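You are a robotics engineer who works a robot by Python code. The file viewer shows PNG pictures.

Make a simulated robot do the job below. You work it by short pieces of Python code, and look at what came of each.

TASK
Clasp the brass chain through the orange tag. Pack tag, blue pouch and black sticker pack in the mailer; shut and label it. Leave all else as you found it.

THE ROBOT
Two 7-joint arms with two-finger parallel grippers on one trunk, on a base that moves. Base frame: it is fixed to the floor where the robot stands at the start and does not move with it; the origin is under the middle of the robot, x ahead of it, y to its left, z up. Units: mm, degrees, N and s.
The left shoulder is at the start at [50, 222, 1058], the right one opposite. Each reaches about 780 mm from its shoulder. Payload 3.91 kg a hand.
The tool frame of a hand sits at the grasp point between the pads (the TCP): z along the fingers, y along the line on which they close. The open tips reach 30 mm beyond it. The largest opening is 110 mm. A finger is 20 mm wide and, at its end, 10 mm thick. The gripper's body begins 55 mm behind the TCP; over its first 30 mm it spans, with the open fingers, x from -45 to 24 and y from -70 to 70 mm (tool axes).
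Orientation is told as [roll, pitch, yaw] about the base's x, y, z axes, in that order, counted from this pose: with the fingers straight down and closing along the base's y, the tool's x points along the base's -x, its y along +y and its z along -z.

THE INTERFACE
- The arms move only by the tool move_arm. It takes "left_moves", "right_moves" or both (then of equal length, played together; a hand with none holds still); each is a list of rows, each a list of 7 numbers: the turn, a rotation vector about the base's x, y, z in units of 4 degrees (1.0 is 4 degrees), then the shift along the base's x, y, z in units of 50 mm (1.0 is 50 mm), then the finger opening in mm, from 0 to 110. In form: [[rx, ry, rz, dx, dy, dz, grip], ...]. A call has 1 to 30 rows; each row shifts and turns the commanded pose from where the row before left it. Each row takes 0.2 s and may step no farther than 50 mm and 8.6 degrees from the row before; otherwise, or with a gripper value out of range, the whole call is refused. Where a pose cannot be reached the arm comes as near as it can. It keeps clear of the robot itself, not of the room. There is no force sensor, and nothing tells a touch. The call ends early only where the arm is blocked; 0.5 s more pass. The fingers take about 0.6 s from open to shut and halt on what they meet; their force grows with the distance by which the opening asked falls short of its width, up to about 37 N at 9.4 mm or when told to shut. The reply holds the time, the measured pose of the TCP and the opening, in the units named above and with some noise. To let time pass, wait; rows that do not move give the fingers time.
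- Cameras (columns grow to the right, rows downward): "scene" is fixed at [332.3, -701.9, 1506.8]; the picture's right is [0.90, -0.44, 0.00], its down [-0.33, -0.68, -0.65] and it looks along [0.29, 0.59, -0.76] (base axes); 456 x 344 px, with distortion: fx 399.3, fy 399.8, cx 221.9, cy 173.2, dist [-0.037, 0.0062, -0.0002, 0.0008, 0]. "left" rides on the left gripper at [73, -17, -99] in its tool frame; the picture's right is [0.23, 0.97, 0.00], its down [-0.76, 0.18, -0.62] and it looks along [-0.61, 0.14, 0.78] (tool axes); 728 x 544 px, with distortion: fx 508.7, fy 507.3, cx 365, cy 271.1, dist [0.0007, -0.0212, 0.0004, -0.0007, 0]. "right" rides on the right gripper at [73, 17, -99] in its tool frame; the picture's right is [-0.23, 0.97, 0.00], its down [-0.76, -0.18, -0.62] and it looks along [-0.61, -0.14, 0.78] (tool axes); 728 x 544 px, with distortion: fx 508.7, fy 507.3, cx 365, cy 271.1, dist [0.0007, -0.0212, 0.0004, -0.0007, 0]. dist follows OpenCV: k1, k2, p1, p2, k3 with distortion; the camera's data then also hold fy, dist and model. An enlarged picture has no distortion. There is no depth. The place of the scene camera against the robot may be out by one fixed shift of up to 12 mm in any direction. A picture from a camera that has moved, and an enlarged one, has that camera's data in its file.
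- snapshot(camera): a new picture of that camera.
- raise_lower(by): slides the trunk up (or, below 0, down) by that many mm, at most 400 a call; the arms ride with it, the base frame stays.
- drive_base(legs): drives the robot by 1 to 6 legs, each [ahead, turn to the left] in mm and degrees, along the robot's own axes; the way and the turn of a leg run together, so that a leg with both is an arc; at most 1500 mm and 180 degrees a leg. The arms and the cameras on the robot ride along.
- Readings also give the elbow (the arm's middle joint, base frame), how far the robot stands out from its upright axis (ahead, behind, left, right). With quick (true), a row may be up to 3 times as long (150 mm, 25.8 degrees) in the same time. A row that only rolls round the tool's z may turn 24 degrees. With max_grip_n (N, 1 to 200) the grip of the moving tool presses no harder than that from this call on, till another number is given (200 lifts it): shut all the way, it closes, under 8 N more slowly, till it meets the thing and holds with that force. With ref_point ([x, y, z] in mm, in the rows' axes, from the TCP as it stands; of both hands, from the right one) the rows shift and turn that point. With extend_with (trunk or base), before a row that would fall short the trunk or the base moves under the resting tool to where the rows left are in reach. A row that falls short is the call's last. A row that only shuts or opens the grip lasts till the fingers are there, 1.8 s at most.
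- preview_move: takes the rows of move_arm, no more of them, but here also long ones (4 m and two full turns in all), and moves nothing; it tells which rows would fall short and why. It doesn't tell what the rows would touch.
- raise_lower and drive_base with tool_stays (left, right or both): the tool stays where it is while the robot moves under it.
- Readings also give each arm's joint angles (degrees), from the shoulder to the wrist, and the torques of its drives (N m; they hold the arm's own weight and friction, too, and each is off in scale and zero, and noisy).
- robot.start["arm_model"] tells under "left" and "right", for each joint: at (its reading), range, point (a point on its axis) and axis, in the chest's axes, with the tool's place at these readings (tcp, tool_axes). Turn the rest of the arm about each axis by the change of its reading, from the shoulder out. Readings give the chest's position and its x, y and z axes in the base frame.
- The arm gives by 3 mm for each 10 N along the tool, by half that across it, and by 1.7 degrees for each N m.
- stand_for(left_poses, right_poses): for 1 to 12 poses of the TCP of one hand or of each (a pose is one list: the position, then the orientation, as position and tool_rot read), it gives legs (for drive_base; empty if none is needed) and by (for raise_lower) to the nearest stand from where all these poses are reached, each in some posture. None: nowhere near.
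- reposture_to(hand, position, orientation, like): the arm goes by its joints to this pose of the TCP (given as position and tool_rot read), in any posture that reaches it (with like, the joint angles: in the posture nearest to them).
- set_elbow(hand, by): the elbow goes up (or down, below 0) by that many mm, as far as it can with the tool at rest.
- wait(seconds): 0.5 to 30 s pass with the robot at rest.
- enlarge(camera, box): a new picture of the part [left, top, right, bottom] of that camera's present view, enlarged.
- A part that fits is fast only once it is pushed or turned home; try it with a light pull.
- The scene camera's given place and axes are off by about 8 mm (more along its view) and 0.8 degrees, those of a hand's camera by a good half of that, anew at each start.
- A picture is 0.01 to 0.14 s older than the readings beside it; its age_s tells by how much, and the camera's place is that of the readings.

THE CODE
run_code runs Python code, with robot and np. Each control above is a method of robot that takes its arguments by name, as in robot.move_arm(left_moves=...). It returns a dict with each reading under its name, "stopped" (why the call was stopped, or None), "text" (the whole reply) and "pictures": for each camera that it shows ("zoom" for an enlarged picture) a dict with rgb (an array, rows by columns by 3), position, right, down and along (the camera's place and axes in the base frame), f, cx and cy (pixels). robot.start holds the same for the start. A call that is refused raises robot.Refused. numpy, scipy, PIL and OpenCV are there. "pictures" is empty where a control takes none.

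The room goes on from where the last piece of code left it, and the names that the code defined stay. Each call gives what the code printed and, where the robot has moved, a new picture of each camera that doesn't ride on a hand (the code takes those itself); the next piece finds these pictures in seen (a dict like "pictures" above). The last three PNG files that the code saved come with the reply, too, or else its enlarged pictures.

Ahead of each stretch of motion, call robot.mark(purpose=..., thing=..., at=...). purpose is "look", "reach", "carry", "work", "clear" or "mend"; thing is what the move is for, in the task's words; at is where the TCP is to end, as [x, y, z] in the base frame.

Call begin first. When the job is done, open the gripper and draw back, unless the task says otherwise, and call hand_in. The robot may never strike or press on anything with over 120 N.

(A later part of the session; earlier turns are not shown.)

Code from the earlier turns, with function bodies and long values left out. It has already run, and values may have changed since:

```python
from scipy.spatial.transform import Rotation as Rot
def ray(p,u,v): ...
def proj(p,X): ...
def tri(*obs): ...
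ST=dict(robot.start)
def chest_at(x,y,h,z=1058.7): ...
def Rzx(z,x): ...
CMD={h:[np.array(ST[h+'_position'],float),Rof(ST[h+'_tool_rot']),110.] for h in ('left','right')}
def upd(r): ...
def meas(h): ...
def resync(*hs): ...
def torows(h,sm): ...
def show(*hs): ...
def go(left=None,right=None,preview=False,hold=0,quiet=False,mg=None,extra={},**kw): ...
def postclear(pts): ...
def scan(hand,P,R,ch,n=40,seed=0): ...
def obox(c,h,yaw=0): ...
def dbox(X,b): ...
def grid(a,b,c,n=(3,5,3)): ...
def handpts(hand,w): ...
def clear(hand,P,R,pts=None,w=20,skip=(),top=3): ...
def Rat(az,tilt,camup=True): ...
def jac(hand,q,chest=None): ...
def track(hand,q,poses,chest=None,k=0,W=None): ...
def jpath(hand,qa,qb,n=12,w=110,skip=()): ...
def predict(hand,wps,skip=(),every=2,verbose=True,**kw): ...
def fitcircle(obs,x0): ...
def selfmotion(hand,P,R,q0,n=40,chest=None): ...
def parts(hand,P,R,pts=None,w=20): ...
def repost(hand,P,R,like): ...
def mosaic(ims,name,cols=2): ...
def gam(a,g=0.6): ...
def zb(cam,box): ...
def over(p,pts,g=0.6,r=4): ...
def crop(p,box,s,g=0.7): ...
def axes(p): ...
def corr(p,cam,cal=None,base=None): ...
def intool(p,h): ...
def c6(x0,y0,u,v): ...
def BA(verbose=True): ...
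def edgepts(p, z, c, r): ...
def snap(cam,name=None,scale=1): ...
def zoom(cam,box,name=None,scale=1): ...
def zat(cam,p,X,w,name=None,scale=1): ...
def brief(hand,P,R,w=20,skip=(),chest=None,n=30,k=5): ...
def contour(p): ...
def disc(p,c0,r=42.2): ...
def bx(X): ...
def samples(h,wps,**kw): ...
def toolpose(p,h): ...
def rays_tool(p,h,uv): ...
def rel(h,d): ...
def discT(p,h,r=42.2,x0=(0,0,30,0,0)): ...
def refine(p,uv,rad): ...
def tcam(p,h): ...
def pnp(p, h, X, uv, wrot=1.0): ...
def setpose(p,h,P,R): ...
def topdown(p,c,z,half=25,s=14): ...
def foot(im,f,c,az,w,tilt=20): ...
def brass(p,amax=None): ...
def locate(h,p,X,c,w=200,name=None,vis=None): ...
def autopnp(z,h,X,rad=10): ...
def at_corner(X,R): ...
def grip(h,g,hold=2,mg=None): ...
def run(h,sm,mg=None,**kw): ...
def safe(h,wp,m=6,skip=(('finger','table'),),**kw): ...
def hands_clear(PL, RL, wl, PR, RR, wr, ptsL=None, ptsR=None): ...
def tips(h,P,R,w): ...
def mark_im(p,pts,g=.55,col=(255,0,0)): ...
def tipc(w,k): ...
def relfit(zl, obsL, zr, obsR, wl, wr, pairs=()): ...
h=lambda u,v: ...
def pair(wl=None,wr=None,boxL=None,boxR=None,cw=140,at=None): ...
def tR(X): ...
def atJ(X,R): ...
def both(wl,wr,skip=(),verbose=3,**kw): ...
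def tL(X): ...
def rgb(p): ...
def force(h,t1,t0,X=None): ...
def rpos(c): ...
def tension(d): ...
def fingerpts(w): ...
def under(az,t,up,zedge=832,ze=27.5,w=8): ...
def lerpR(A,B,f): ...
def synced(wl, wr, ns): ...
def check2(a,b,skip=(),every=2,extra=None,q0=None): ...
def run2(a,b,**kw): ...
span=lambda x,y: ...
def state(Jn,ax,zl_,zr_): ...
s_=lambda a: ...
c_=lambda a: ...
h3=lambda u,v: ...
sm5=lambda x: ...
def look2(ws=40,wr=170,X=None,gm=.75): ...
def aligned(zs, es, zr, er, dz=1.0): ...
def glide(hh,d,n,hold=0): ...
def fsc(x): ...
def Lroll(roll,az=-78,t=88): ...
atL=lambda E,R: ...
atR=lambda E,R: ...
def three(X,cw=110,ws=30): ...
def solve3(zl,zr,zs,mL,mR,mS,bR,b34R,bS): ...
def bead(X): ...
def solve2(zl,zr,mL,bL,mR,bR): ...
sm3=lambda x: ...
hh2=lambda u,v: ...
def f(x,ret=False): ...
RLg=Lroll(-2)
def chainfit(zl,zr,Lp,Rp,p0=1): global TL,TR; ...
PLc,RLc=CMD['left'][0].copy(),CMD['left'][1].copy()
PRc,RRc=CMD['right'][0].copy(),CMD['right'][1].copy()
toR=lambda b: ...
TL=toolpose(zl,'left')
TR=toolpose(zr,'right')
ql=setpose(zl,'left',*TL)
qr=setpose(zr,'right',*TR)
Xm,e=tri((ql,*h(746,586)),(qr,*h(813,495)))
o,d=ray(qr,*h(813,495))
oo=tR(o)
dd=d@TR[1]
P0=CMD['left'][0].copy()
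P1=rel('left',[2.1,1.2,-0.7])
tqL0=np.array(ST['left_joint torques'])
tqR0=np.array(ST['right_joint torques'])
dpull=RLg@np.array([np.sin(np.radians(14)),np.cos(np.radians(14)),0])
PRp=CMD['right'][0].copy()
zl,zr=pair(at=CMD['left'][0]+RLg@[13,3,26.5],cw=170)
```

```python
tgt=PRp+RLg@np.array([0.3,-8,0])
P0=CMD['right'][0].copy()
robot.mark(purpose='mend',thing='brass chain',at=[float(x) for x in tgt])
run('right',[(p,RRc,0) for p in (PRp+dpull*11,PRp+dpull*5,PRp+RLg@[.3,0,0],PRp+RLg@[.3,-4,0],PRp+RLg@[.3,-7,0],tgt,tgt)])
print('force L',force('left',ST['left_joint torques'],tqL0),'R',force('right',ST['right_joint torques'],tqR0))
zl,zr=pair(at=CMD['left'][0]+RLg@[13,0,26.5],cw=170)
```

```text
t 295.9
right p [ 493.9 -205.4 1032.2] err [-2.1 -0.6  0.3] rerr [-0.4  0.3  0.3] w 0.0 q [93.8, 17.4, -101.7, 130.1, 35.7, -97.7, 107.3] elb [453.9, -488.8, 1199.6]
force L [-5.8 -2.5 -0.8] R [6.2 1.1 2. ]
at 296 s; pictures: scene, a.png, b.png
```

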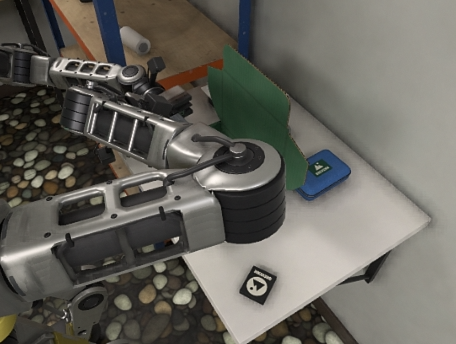

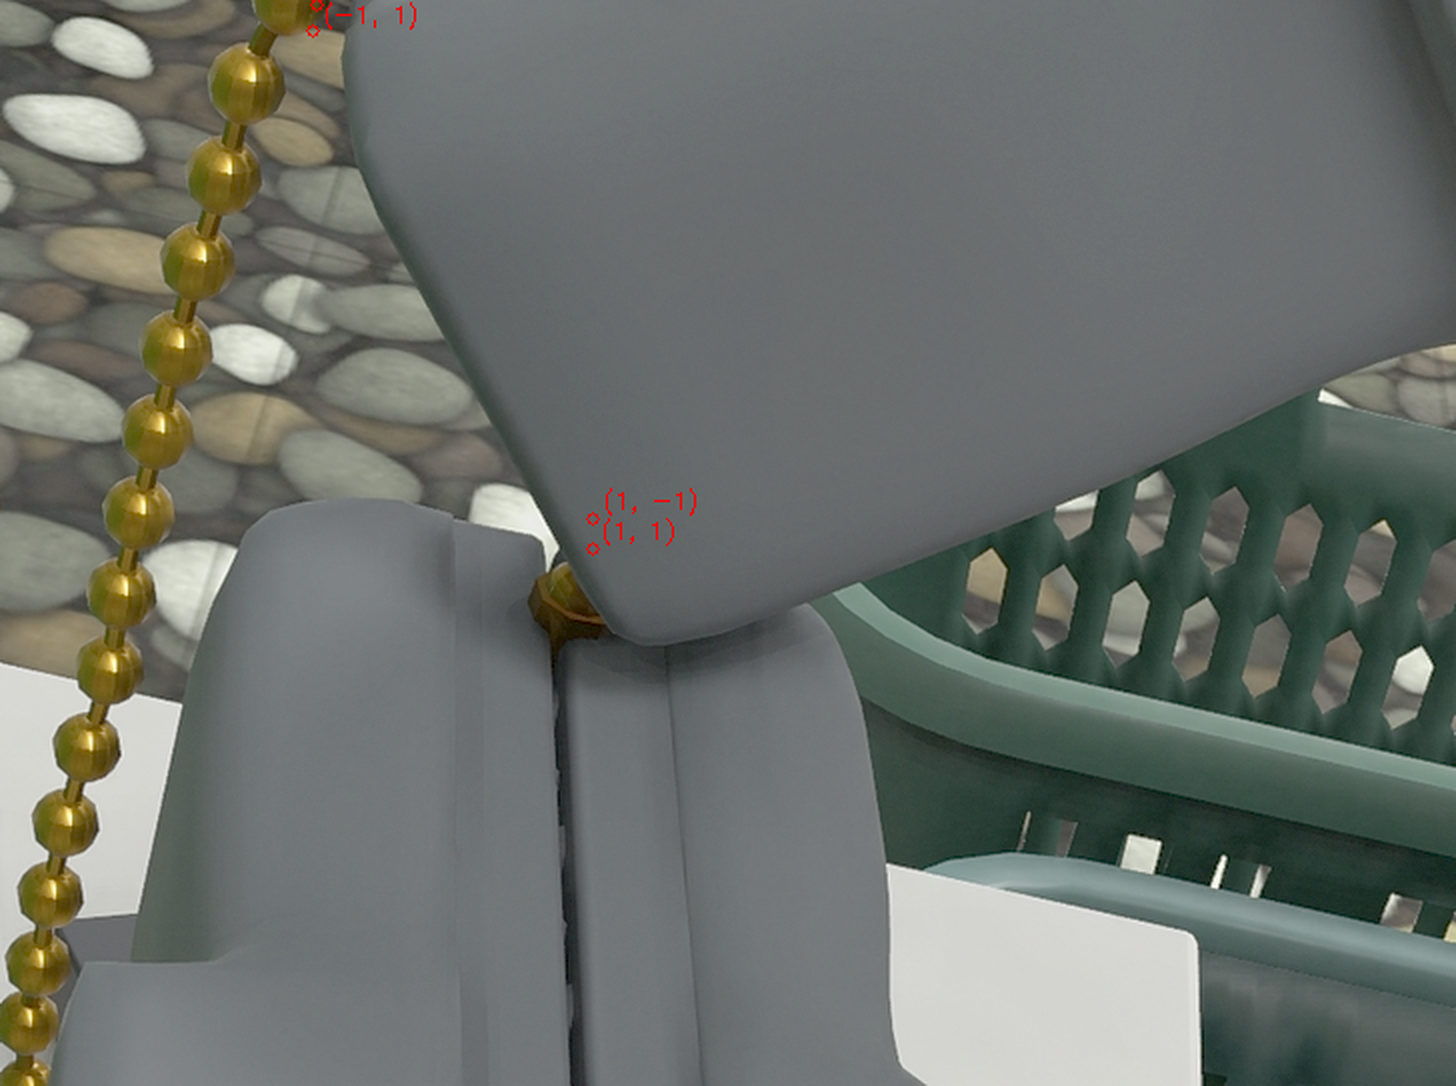

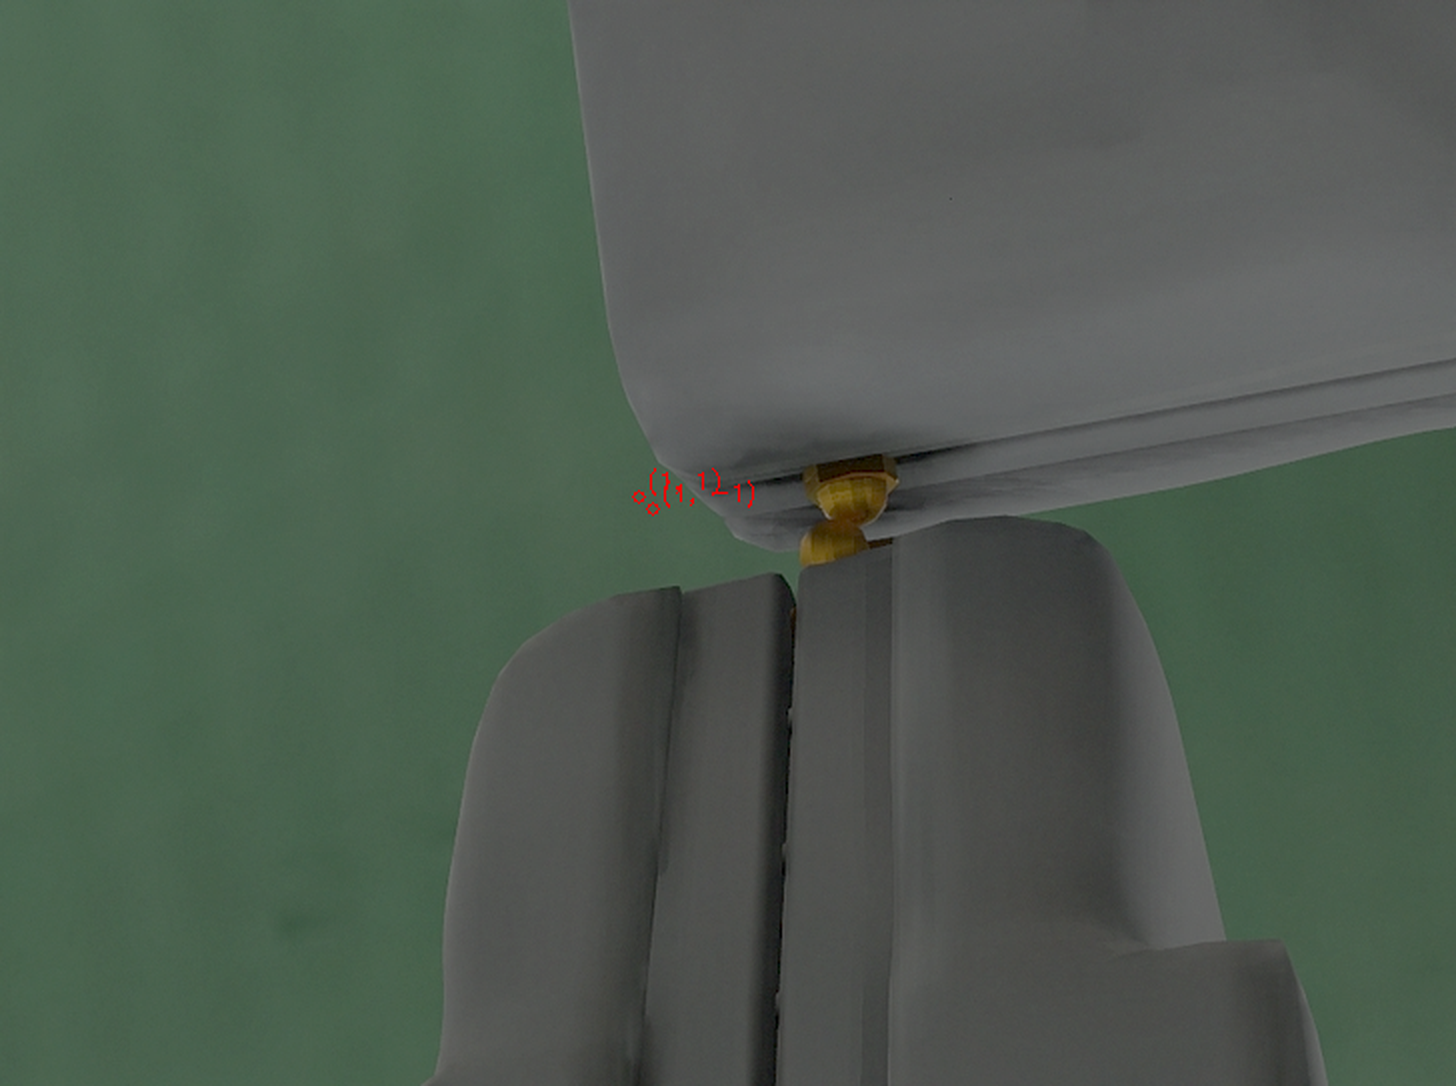

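```python
TL=toolpose(zl,'left');TR=toolpose(zr,'right');ql=setpose(zl,'left',*TL);qr=setpose(zr,'right',*TR)
Xm,e=tri((ql,*h(582,590)),(qr,*h(851,488)));print('mouth',tL(Xm),tR(Xm),e)
for k in ((1,1),(1,-1)): print('corner',tL(TR[0]+TR[1]@tipc(0,k)))
def onray(q,uv,T,ax,vals):
    o,d=ray(q,*h(*uv));oo=(o-T[0])@T[1];dd=d@T[1];return [np.round(oo+dd*(z-oo[ax])/dd[ax],1) for z in vals]
print('mouth L',onray(ql,(582,590),TL,2,(25.5,26,26.5)))
print('mouth R',onray(qr,(851,488),TR,2,(31,32,33)))
print('b35 R',onray(qr,(835,553),TR,2,(29.5,30,30.5)))
print('outer corner L',onray(ql,(645,642),TL,2,(17,18,19,20)))
```

```text
mouth [11.   0.4 23.4] [10.9  2.1 30.9] [0.6 0.6]
corner [12.6  0.4 24.5]
corner [12.7  0.5 26.3]
mouth L [array([10.5,  0.7, 25.5]), array([10.2,  0.7, 26. ]), array([ 9.9,  0.8, 26.5])]
mouth R [array([11.4,  2.4, 31. ]), array([11. ,  2.3, 32. ]), array([10.5,  2.2, 33. ])]
b35 R [array([10. ,  1.6, 29.5]), array([ 9.8,  1.5, 30. ]), array([ 9.6,  1.4, 30.5])]
outer corner L [array([13.9,  1.6, 17. ]), array([13.3,  1.7, 18. ]), array([12.7,  1.9, 19. ]), array([12.2,  2.1, 20. ])]
at 296 s; pictures: none, as the robot has not moved
```

```python
# ball 34 relative to the upright mouth (x up, y sideways), without load
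at34=lambda x,y,z=0:PRp+RLg@np.array([x-3.1,y-4.8,z])
path=[(5.4,-.5),(6.3,-.5),(5.7,-3),(4.3,-5.5),(4.3,-9),(5,-13),(5.7,-17),(6.1,-19.5),(6.1,-19.5)]
robot.mark(purpose='mend',thing='brass chain',at=[float(x) for x in at34(*path[-1])])
run('right',[(at34(*b),RRc,0) for b in path])
print('force L',force('left',ST['left_joint torques'],tqL0),'R',force('right',ST['right_joint torques'],tqR0))
zl,zr=pair(at=CMD['left'][0]+RLg@[13,-6,26.5],cw=170)
```

```text
t 297.8
right p [ 506.6 -201.8 1033.7] err [-5.3 -0.2 -1.5] rerr [-0.4  0.8  0.4] w 0.0 q [93.8, 18.1, -101.1, 127.5, 36.0, -95.0, 104.9] elb [457.1, -492.2, 1198.0]
force L [-8.7 -5.4 -5.5] R [10.6  0.3  7.1]
at 298 s; pictures: scene, a.png, b.png
```

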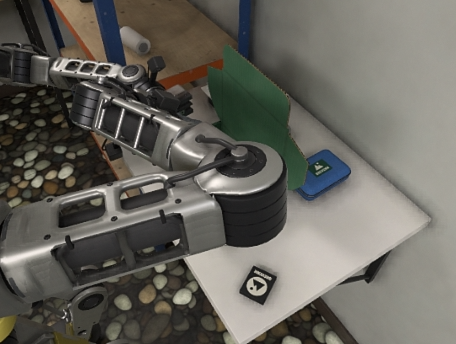

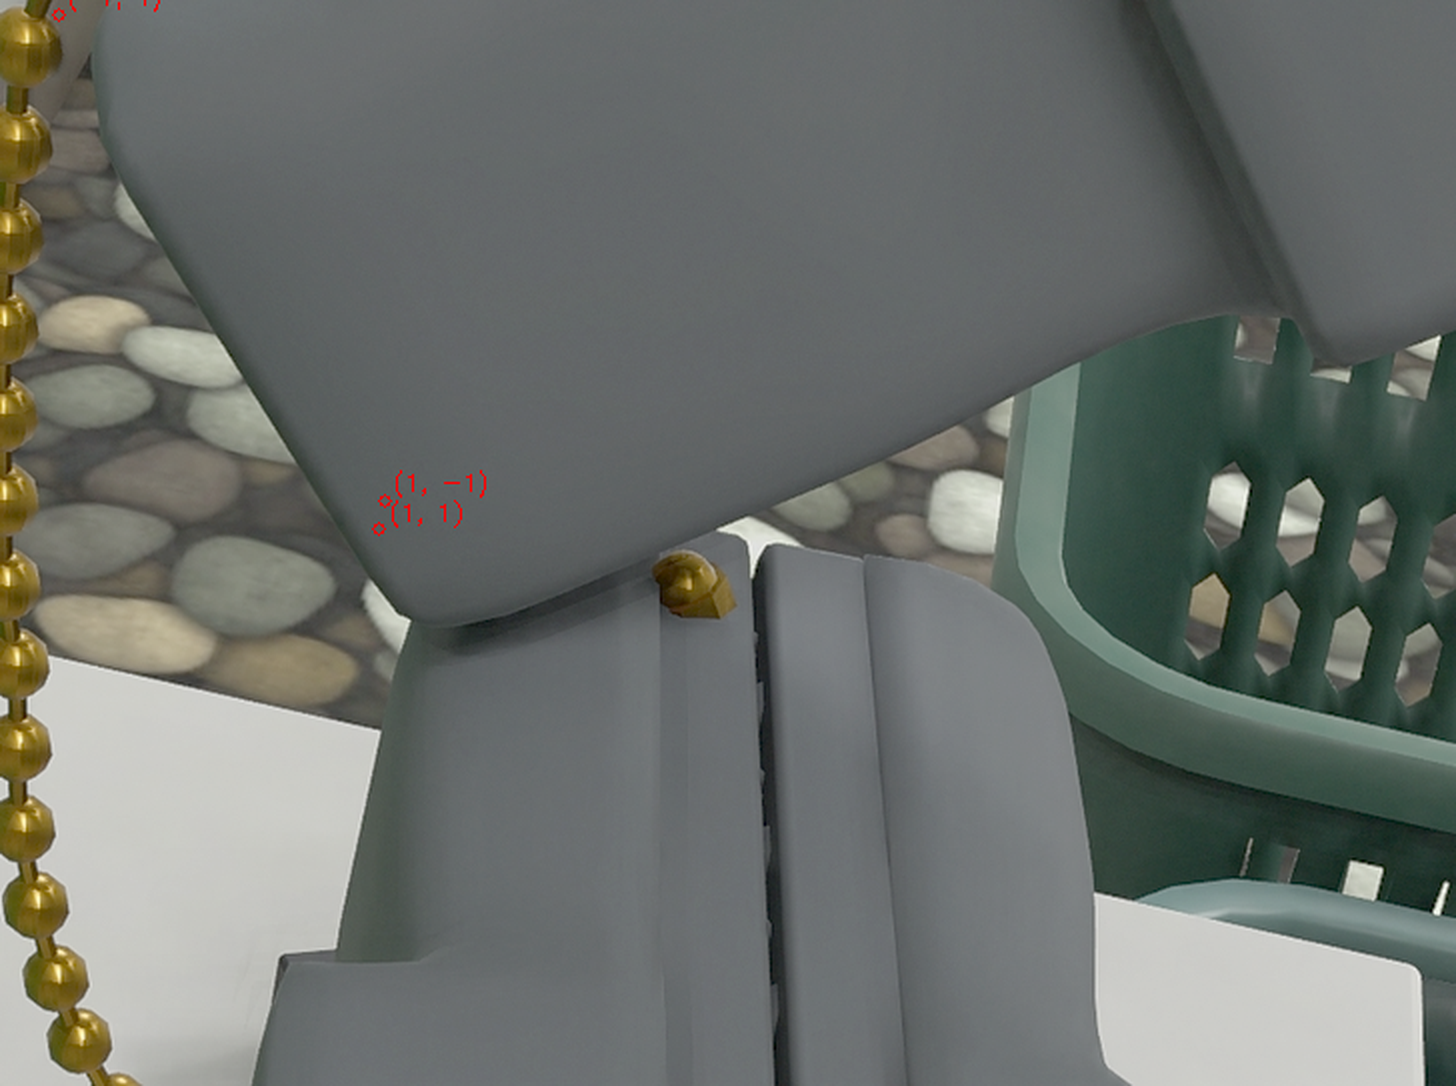

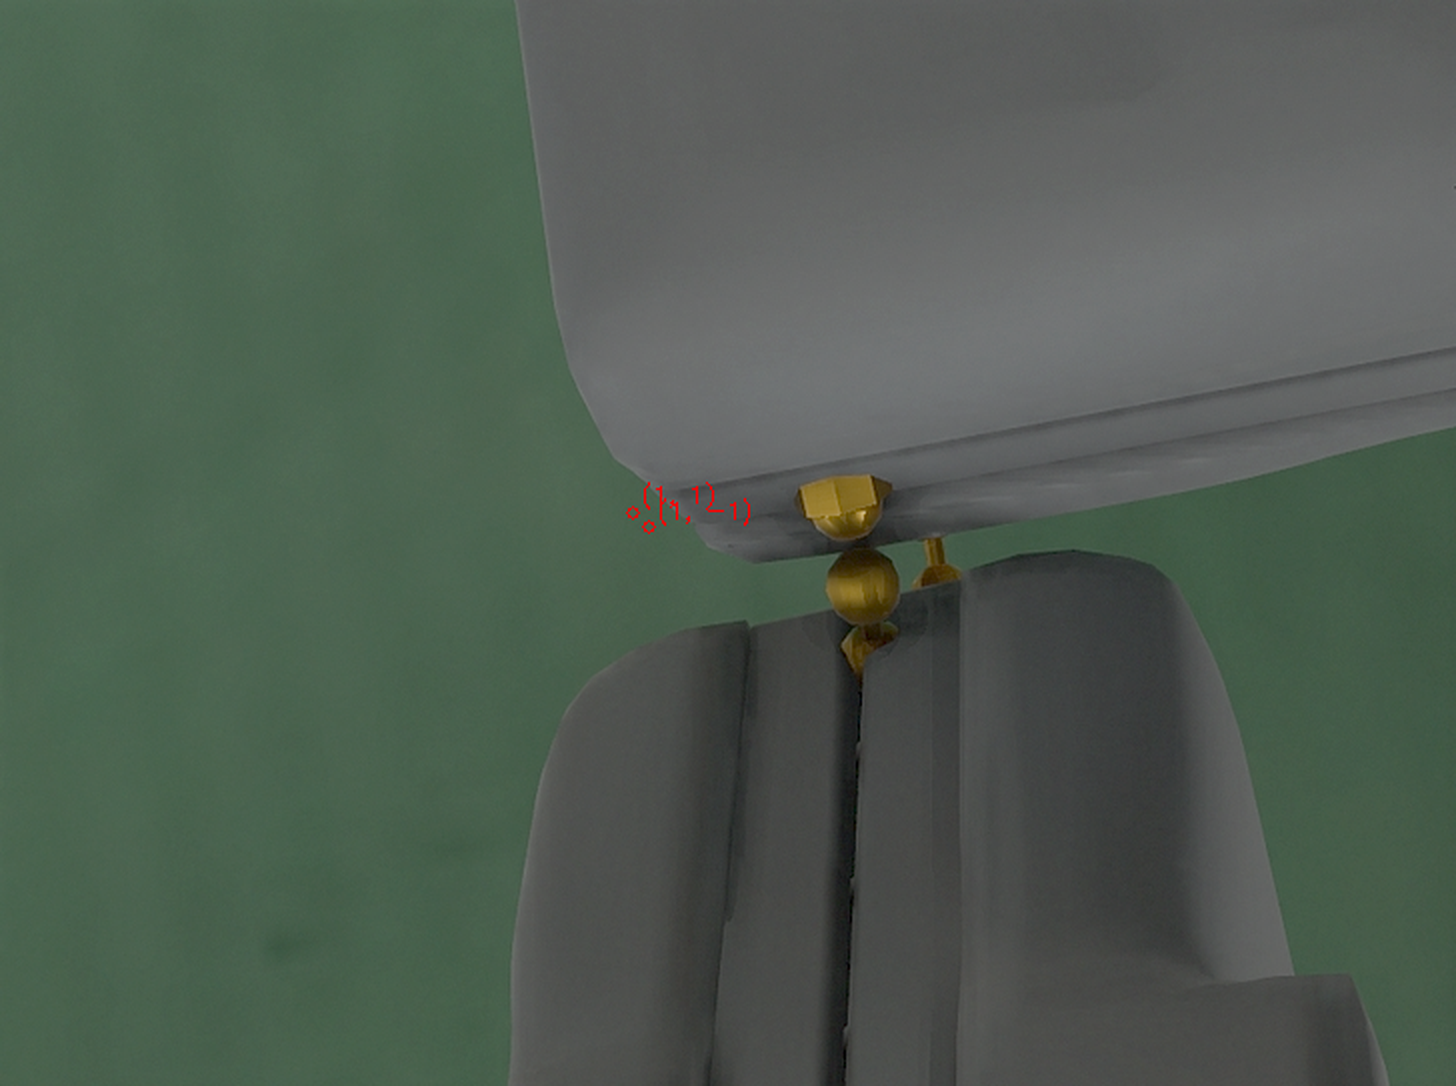

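```python
path=[(5.2,-14),(4.2,-8.3),(5.8,-5.8),(6.7,-2.6),(5.8,.5),(4.1,2.6),(3.4,5),(3.4,9),(3.6,13),(3.8,16),(3.8,16)]
robot.mark(purpose='mend',thing='brass chain',at=[float(x) for x in at34(*path[-1])])
run('right',[(at34(*b),RRc,0) for b in path])
print('force L',force('left',ST['left_joint torques'],tqL0),'R',force('right',ST['right_joint torques'],tqR0))
zl,zr=pair(at=CMD['left'][0]+RLg@[13,3,26.5],cw=170)
```

```text
t 300.1
right p [ 479.6 -209.4 1032.3] err [ 2.4 -0.6  0.6] rerr [-0.  -0.7 -0.1] w 0.0 q [92.5, 16.6, -102.5, 132.7, 33.6, -101.0, 109.7] elb [456.3, -486.6, 1195.6]
force L [ 9.   0.6 -4.1] R [-7.8  0.   2. ]
at 300 s; pictures: scene, a.png, b.png
```

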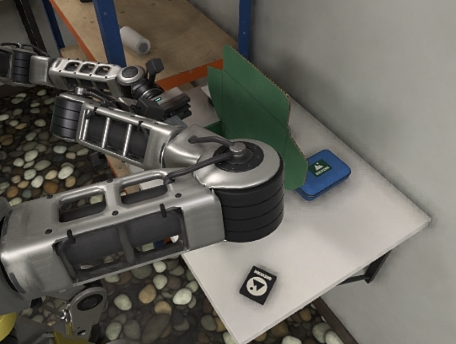

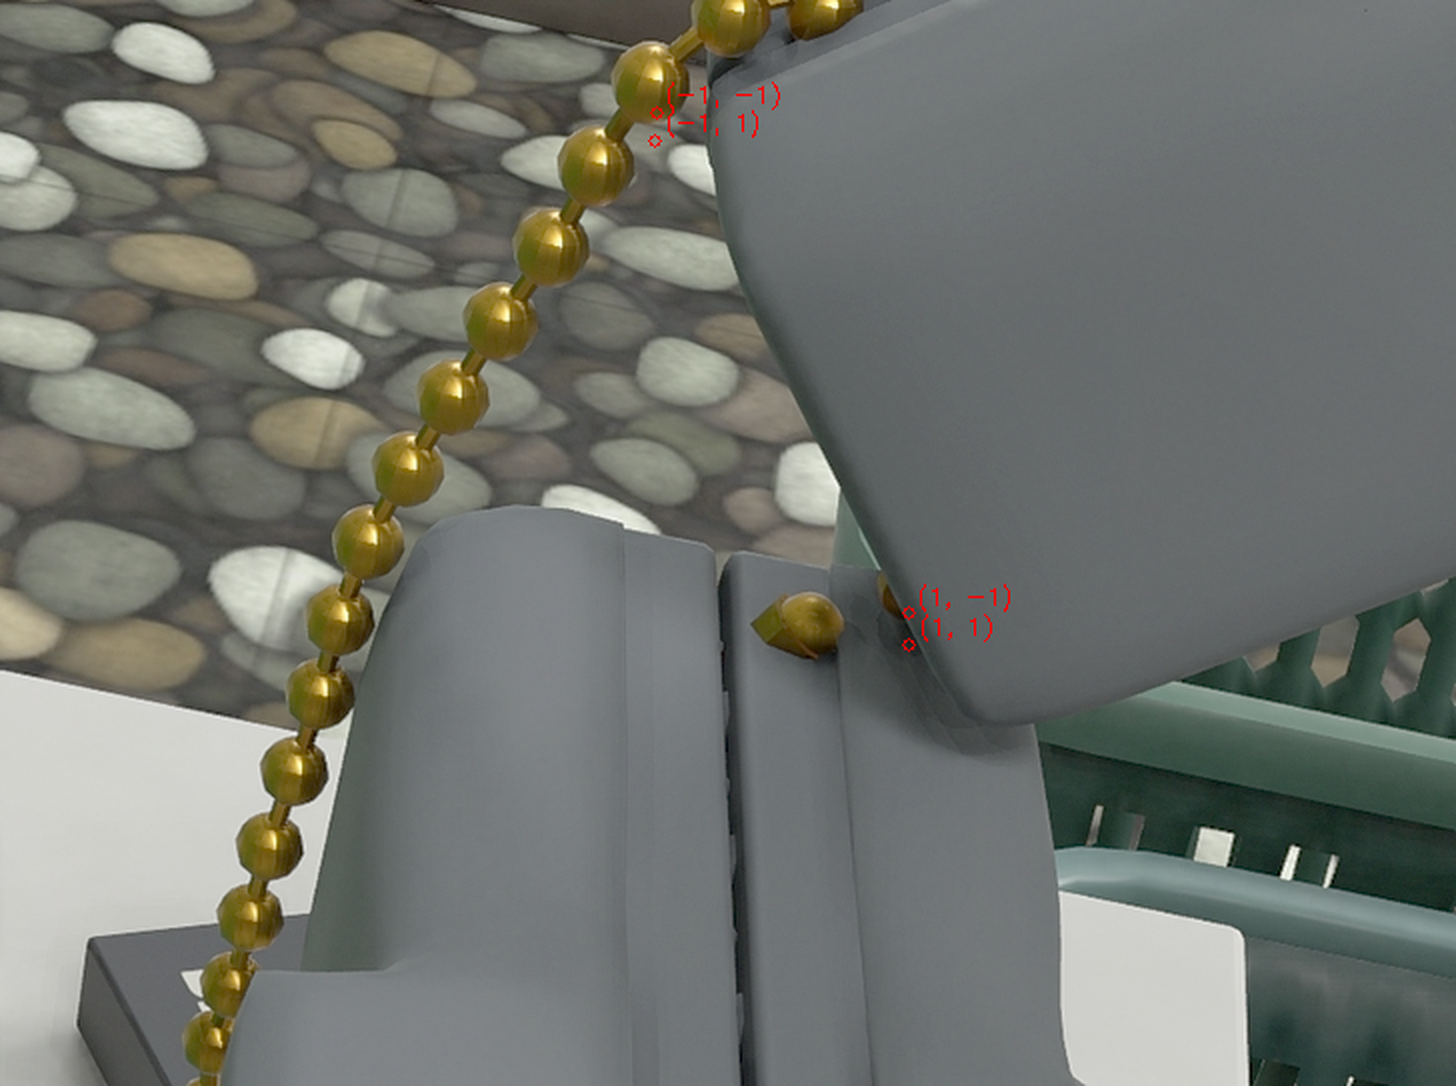

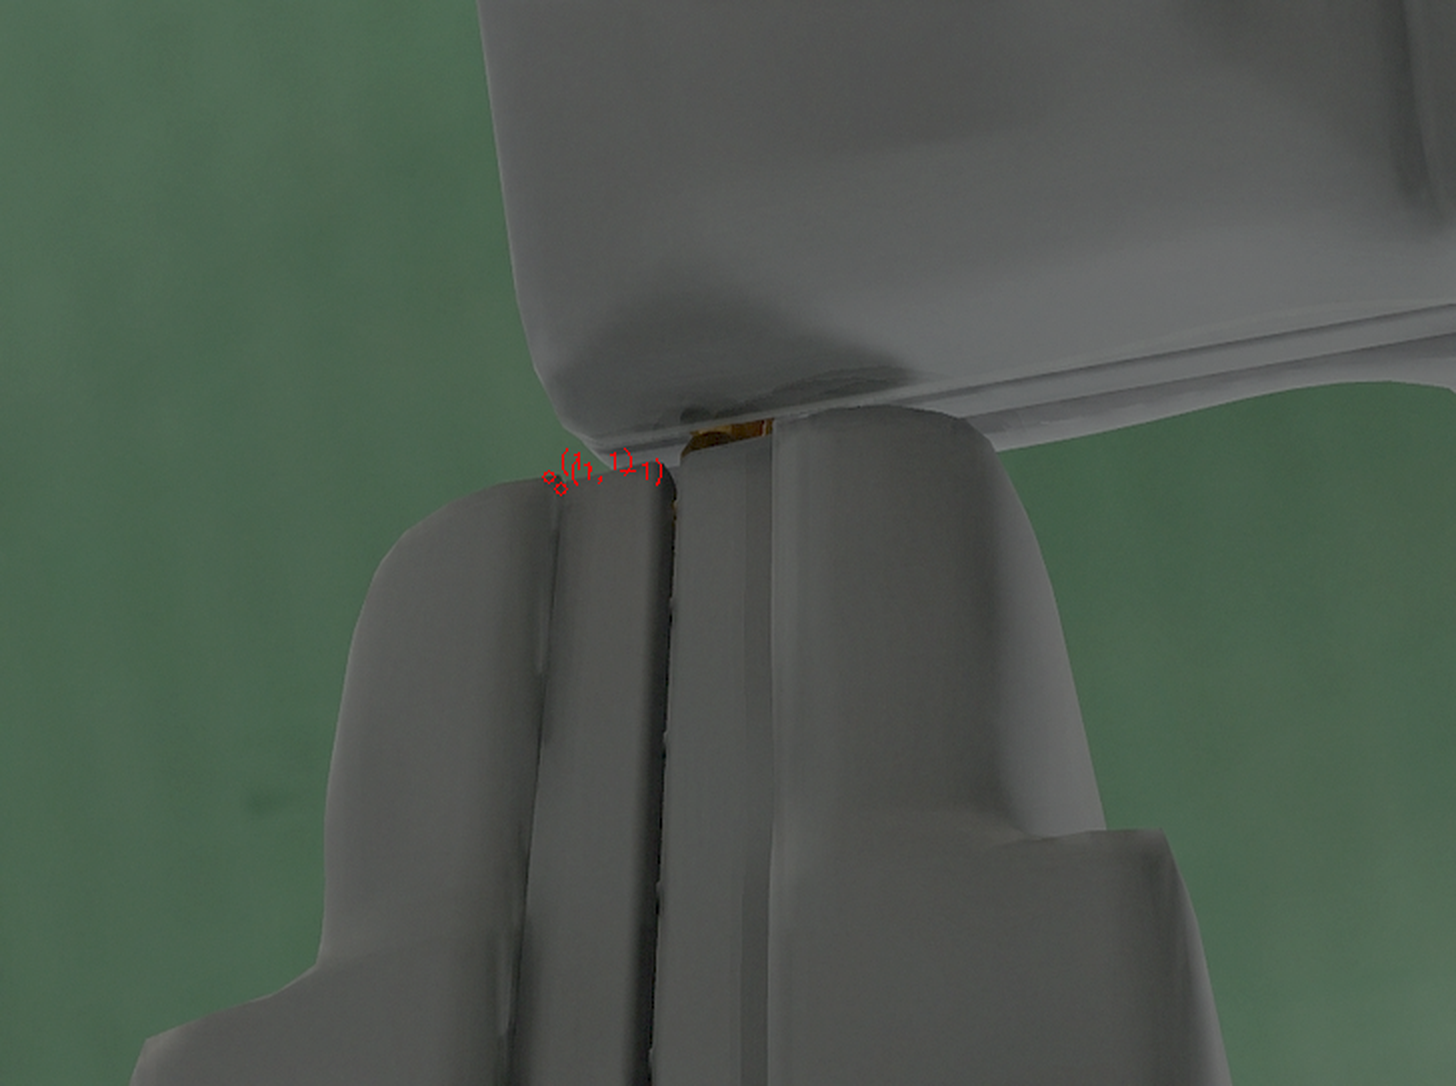

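```python
import linecache
print(go.__code__.co_filename, glide.__code__.co_filename, force.__code__.co_filename, solve2.__code__.co_filename, onray.__code__.co_filename)
ks=[k for k in linecache.cache.keys() if k.startswith(go.__code__.co_filename[:4])]
print(len(ks),ks[:3],ks[-3:])
```

```text
code7 code134 code109 code158 code184
188 ['code0', 'code1', 'code2'] ['code185', 'code186', 'code187']
at 300 s; pictures: none, as the robot has not moved
```

```python
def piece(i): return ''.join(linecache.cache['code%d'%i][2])
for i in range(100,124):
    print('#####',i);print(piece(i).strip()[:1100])
```

```text
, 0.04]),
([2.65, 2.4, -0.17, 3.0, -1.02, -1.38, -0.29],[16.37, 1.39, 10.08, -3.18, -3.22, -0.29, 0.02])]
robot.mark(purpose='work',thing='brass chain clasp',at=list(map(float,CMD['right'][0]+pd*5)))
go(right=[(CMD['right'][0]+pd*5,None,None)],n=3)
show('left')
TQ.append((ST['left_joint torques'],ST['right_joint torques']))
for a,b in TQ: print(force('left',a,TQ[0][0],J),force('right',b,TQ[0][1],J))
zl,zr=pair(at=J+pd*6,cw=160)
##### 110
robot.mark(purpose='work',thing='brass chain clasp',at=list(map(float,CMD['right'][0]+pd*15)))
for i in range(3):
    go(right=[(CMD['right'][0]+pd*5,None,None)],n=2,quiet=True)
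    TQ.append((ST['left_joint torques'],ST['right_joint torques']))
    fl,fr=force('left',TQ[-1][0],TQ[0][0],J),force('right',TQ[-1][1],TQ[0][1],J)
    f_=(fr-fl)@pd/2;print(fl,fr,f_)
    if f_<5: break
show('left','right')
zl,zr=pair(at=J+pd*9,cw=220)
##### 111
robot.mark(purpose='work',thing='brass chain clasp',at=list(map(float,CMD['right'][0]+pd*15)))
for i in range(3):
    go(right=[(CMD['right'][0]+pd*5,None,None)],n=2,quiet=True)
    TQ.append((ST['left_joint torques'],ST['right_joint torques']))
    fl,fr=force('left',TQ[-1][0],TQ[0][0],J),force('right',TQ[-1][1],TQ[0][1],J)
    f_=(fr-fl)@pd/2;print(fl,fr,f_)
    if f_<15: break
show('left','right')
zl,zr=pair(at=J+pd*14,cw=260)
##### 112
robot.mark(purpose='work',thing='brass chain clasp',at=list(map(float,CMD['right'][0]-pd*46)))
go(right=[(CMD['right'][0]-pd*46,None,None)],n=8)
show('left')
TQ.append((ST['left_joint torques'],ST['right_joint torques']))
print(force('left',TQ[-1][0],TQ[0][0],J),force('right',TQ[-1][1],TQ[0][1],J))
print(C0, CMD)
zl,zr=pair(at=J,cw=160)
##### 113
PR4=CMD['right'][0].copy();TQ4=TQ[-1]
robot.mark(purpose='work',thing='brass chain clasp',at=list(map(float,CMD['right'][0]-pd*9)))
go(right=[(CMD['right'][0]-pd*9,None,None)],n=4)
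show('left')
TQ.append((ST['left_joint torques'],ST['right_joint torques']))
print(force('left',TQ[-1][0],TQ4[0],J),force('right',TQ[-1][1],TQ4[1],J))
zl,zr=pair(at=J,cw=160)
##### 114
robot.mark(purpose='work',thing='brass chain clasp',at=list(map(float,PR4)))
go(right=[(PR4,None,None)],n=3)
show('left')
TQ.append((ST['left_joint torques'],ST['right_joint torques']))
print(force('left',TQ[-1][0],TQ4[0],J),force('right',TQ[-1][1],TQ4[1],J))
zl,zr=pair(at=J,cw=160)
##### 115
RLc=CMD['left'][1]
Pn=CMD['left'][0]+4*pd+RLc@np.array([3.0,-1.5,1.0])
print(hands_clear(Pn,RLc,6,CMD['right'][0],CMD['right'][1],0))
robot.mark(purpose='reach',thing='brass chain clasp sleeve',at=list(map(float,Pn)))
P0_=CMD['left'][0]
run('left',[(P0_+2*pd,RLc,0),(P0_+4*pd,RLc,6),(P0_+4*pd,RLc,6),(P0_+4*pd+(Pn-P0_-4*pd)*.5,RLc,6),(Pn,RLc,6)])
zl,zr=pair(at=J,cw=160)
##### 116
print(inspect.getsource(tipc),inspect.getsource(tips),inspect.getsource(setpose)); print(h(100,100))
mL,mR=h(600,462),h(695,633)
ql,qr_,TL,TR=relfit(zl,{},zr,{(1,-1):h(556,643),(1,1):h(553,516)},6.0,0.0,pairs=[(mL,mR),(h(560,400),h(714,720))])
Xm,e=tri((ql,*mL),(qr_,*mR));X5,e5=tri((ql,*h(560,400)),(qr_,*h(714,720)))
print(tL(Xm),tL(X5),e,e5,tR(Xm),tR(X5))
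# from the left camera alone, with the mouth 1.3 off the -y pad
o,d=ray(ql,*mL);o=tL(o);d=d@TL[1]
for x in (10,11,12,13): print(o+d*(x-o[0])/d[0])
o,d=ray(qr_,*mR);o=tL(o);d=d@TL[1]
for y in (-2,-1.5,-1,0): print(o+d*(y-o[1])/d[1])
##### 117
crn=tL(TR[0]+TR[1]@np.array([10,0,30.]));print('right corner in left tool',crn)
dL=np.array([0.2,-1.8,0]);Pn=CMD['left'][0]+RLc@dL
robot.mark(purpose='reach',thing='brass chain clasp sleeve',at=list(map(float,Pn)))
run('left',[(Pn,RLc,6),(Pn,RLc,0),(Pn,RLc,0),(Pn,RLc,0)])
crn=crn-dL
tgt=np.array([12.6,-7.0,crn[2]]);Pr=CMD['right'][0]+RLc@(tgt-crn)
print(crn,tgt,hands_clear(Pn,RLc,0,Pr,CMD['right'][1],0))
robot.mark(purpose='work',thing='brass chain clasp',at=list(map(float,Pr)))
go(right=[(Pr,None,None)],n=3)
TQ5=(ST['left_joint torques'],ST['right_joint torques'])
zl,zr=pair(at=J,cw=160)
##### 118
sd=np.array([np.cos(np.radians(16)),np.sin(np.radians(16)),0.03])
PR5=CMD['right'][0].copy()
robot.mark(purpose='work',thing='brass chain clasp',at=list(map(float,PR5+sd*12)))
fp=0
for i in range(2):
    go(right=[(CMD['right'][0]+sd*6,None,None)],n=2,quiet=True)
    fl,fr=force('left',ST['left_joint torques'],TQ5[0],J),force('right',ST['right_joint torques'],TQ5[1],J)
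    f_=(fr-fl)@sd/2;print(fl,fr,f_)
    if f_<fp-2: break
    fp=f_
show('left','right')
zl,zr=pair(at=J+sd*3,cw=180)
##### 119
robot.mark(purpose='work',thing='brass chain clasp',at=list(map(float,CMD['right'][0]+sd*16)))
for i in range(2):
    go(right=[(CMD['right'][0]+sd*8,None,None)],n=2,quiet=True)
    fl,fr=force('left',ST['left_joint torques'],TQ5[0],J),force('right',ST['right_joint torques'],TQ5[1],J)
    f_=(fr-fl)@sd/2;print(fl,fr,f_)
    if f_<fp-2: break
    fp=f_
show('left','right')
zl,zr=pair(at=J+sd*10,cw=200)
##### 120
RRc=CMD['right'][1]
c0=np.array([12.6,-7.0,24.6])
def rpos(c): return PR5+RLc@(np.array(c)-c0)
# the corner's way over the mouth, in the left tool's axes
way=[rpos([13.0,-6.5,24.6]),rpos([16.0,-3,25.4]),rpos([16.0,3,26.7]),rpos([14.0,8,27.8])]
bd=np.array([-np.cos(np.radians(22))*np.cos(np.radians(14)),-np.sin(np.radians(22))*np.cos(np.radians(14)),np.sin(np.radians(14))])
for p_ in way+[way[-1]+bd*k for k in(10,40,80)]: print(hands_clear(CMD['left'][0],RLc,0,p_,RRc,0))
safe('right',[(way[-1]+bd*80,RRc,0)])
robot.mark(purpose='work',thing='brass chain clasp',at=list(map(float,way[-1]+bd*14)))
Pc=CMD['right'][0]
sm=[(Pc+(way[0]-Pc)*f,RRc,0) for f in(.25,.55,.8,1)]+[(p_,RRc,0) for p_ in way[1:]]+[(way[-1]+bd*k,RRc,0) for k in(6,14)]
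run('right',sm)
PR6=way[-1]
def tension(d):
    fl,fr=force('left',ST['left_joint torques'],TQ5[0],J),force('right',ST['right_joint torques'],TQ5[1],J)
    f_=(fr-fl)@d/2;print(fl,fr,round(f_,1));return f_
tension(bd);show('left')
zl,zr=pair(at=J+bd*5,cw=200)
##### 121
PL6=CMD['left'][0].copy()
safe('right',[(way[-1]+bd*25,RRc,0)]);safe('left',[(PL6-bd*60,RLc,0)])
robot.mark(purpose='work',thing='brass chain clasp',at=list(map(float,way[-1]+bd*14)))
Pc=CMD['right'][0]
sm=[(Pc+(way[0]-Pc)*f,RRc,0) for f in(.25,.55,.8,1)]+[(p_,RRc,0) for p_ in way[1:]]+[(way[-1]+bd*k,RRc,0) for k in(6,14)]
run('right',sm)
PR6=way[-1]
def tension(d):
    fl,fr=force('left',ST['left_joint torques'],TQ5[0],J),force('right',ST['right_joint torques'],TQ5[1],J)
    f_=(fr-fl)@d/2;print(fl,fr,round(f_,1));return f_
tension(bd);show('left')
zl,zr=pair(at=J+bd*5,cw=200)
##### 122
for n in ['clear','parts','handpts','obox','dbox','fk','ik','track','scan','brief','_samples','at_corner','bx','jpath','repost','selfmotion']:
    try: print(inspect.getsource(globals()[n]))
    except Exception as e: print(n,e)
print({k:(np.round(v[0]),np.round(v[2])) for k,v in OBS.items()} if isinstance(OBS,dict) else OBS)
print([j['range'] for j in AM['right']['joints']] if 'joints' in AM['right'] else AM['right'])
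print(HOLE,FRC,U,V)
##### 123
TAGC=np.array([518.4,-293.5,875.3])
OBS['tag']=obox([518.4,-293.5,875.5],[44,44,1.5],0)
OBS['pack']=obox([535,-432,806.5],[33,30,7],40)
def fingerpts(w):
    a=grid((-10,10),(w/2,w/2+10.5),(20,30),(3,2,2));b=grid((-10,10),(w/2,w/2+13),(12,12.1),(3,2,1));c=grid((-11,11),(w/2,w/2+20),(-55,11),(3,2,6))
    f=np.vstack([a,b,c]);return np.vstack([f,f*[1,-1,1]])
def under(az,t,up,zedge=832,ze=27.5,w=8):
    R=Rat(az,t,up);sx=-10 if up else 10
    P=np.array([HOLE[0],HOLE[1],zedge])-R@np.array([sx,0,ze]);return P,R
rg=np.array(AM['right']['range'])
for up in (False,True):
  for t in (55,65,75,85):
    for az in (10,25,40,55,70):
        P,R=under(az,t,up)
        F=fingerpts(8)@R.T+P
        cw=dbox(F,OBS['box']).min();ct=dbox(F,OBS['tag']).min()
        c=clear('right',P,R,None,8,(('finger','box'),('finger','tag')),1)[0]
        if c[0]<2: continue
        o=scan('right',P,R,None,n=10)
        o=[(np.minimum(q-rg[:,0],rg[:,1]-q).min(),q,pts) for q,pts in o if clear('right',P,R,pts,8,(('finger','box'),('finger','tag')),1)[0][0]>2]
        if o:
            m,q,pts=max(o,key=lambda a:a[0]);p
at 300 s; pictures: none, as the robot has not moved
```

```python
b34n=np.array([8.8,.6,27.3])
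def pose34(x,y,t,z=0):
    R=Rat(14-2*(54-t)/54,t,False)
    X=at34(x,y,z)+RRc@b34n
    return (X-R@b34n,R,0)
print(np.degrees(Rot.from_matrix(pose34(0,0,54)[1]@RRc.T).as_rotvec()))
pathr=[(3.6,12,54),(3.4,8.2,53),(3.9,7.3,48),(4.7,6.3,41),(5.4,4.9,33),(5.8,3.3,25),(5.8,1.6,17),(5.3,.1,10),(4.5,-1.3,4),(3.7,-2.3,1),(3.2,-4,0),(3.2,-7,0),(3.3,-10.5,0),(3.4,-13.5,0),(3.4,-13.5,0)]
b_=[pose34(*p) for p in pathr];a_=[tuple(CMD['left'])]*len(b_)
check2(a_,b_,every=1)
print(robot.preview_move(right_moves=torows('right',b_))['text'])
```

```text
[ 1.2 -0.1  3.9]
0 [ 32.  41. -51. 106. 131. -35.  97.] [  93.   20. -103.  134.   32.  -96.  108.] (65, 'body', 'box') (131, 'finger', 'box') (1.4, 'rtipA', 'ltipA') miss 0.0 
1 [ 32.  41. -51. 106. 131. -35.  97.] [  93.   20. -103.  133.   33.  -95.  107.] (65, 'body', 'box') (131, 'finger', 'box') (1.1, 'rtipA', 'ltipA') miss 0.0 
2 [ 32.  41. -51. 106. 131. -35.  97.] [  94.   21. -100.  131.   40.  -92.  103.] (65, 'body', 'box') (129, 'finger', 'lid') (1.5, 'rtipA', 'ltipA') miss 0.0 
3 [ 32.  41. -51. 106. 131. -35.  97.] [ 94.  22. -96. 127.  50. -90.  99.] (65, 'body', 'box') (127, 'finger', 'lid') (2.2, 'ltipA', 'rtipA') miss 0.0 
4 [ 32.  41. -51. 106. 131. -35.  97.] [ 95.  22. -93. 122.  60. -88.  93.] (65, 'body', 'box') (124, 'finger', 'lid') (2.8, 'rtipA', 'ltipA') miss 0.0 
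5 [ 32.  41. -51. 106. 131. -35.  97.] [ 95.  21. -90. 116.  70. -88.  87.] (65, 'body', 'box') (119, 'body', 'lid') (3.2, 'ltipA', 'rtipA') miss 0.0 
6 [ 32.  41. -51. 106. 131. -35.  97.] [ 95.  20. -89. 109.  78. -89.  81.] (65, 'body', 'box') (104, 'body', 'lid') (3.2, 'rtipA', 'lfing') miss 0.0 
7 [ 32.  41. -51. 106. 131. -35.  97.] [ 94.  19. -88. 102.  85. -90.  76.] (65, 'body', 'box') (91, 'body', 'lid') (2.8, 'rtipA', 'ltipA') miss 0.0 
8 [ 32.  41. -51. 106. 131. -35.  97.] [ 93.  17. -87.  96.  90. -92.  72.] (65, 'body', 'box') (78, 'body', 'lid') (2.1, 'rtipA', 'ltipB') miss 0.0 
9 [ 32.  41. -51. 106. 131. -35.  97.] [ 93.  16. -87.  93.  92. -94.  70.] (65, 'body', 'box') (70, 'body', 'lid') (1.2, 'ltipB', 'rtipA') miss 0.0 
10 [ 32.  41. -51. 106. 131. -35.  97.] [ 93.  15. -87.  92.  93. -94.  69.] (65, 'body', 'box') (66, 'body', 'lid') (0.7, 'ltipB', 'rtipA') miss 0.0 
11 [ 32.  41. -51. 106. 131. -35.  97.] [ 93.  15. -87.  91.  93. -94.  68.] (65, 'body', 'box') (64, 'body', 'lid') (0.8, 'ltipB', 'rtipA') miss 0.0 
12 [ 32.  41. -51. 106. 131. -35.  97.] [ 93.  15. -87.  90.  93. -94.  68.] (65, 'body', 'box') (60, 'body', 'lid') (1.0, 'ltipB', 'rtipA') miss 0.0 
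13 [ 32.  41. -51. 106. 131. -35.  97.] [ 93.  15. -87.  89.  93. -94.  67.] (65, 'body', 'box') (57, 'body', 'lid') (2.3, 'lfing', 'rtipA') miss 0.0 
14 [ 32.  41. -51. 106. 131. -35.  97.] [ 93.  15. -87.  89.  93. -94.  67.] (65, 'body', 'box') (57, 'body', 'lid') (2.3, 'lfing', 'rtipA') miss 0.0 
every row is in reach
at 300 s; pictures: scene
```

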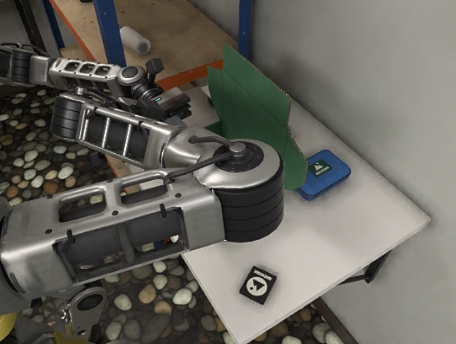

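```python
RR0=Rat(12,0,False)
def pose34(x,y,t,z=0):
    R=lerpR(RR0,RRc,t/54)
    X=at34(x,y,z)+RRc@b34n
    return (X-R@b34n,R,0)
pathr=[(3.6,12,54),(3.4,8.2,53),(3.9,7.3,48),(4.7,6.3,41),(5.4,4.9,33),(5.8,3.3,25),(5.8,1.6,17),(5.3,.1,10),(4.6,-1.3,4),(3.9,-2.3,1),(3.5,-4,0),(3.5,-7,0),(3.6,-10.5,0),(3.7,-13.5,0),(3.7,-13.5,0)]
b_=[pose34(*p) for p in pathr]
robot.mark(purpose='mend',thing='brass chain',at=[float(x) for x in b_[-1][0]])
run('right',b_)
print('force L',force('left',ST['left_joint torques'],tqL0))
zl,zr=pair(at=CMD['left'][0]+RLg@[13,-5,26.5],cw=190)
```

```text
t 303.4
right p [ 531.4 -199.6 1037.6] err [ 0.1 -1.2  1. ] rerr [ 0.3 -0.3 -0.1] w 0.0 q [91.2, 14.7, -84.1, 89.4, 90.9, -96.0, 67.2] elb [457.0, -475.0, 1196.5]
force L [ 0.6 -2.1 -0.8]
at 303 s; pictures: scene, a.png, b.png
```

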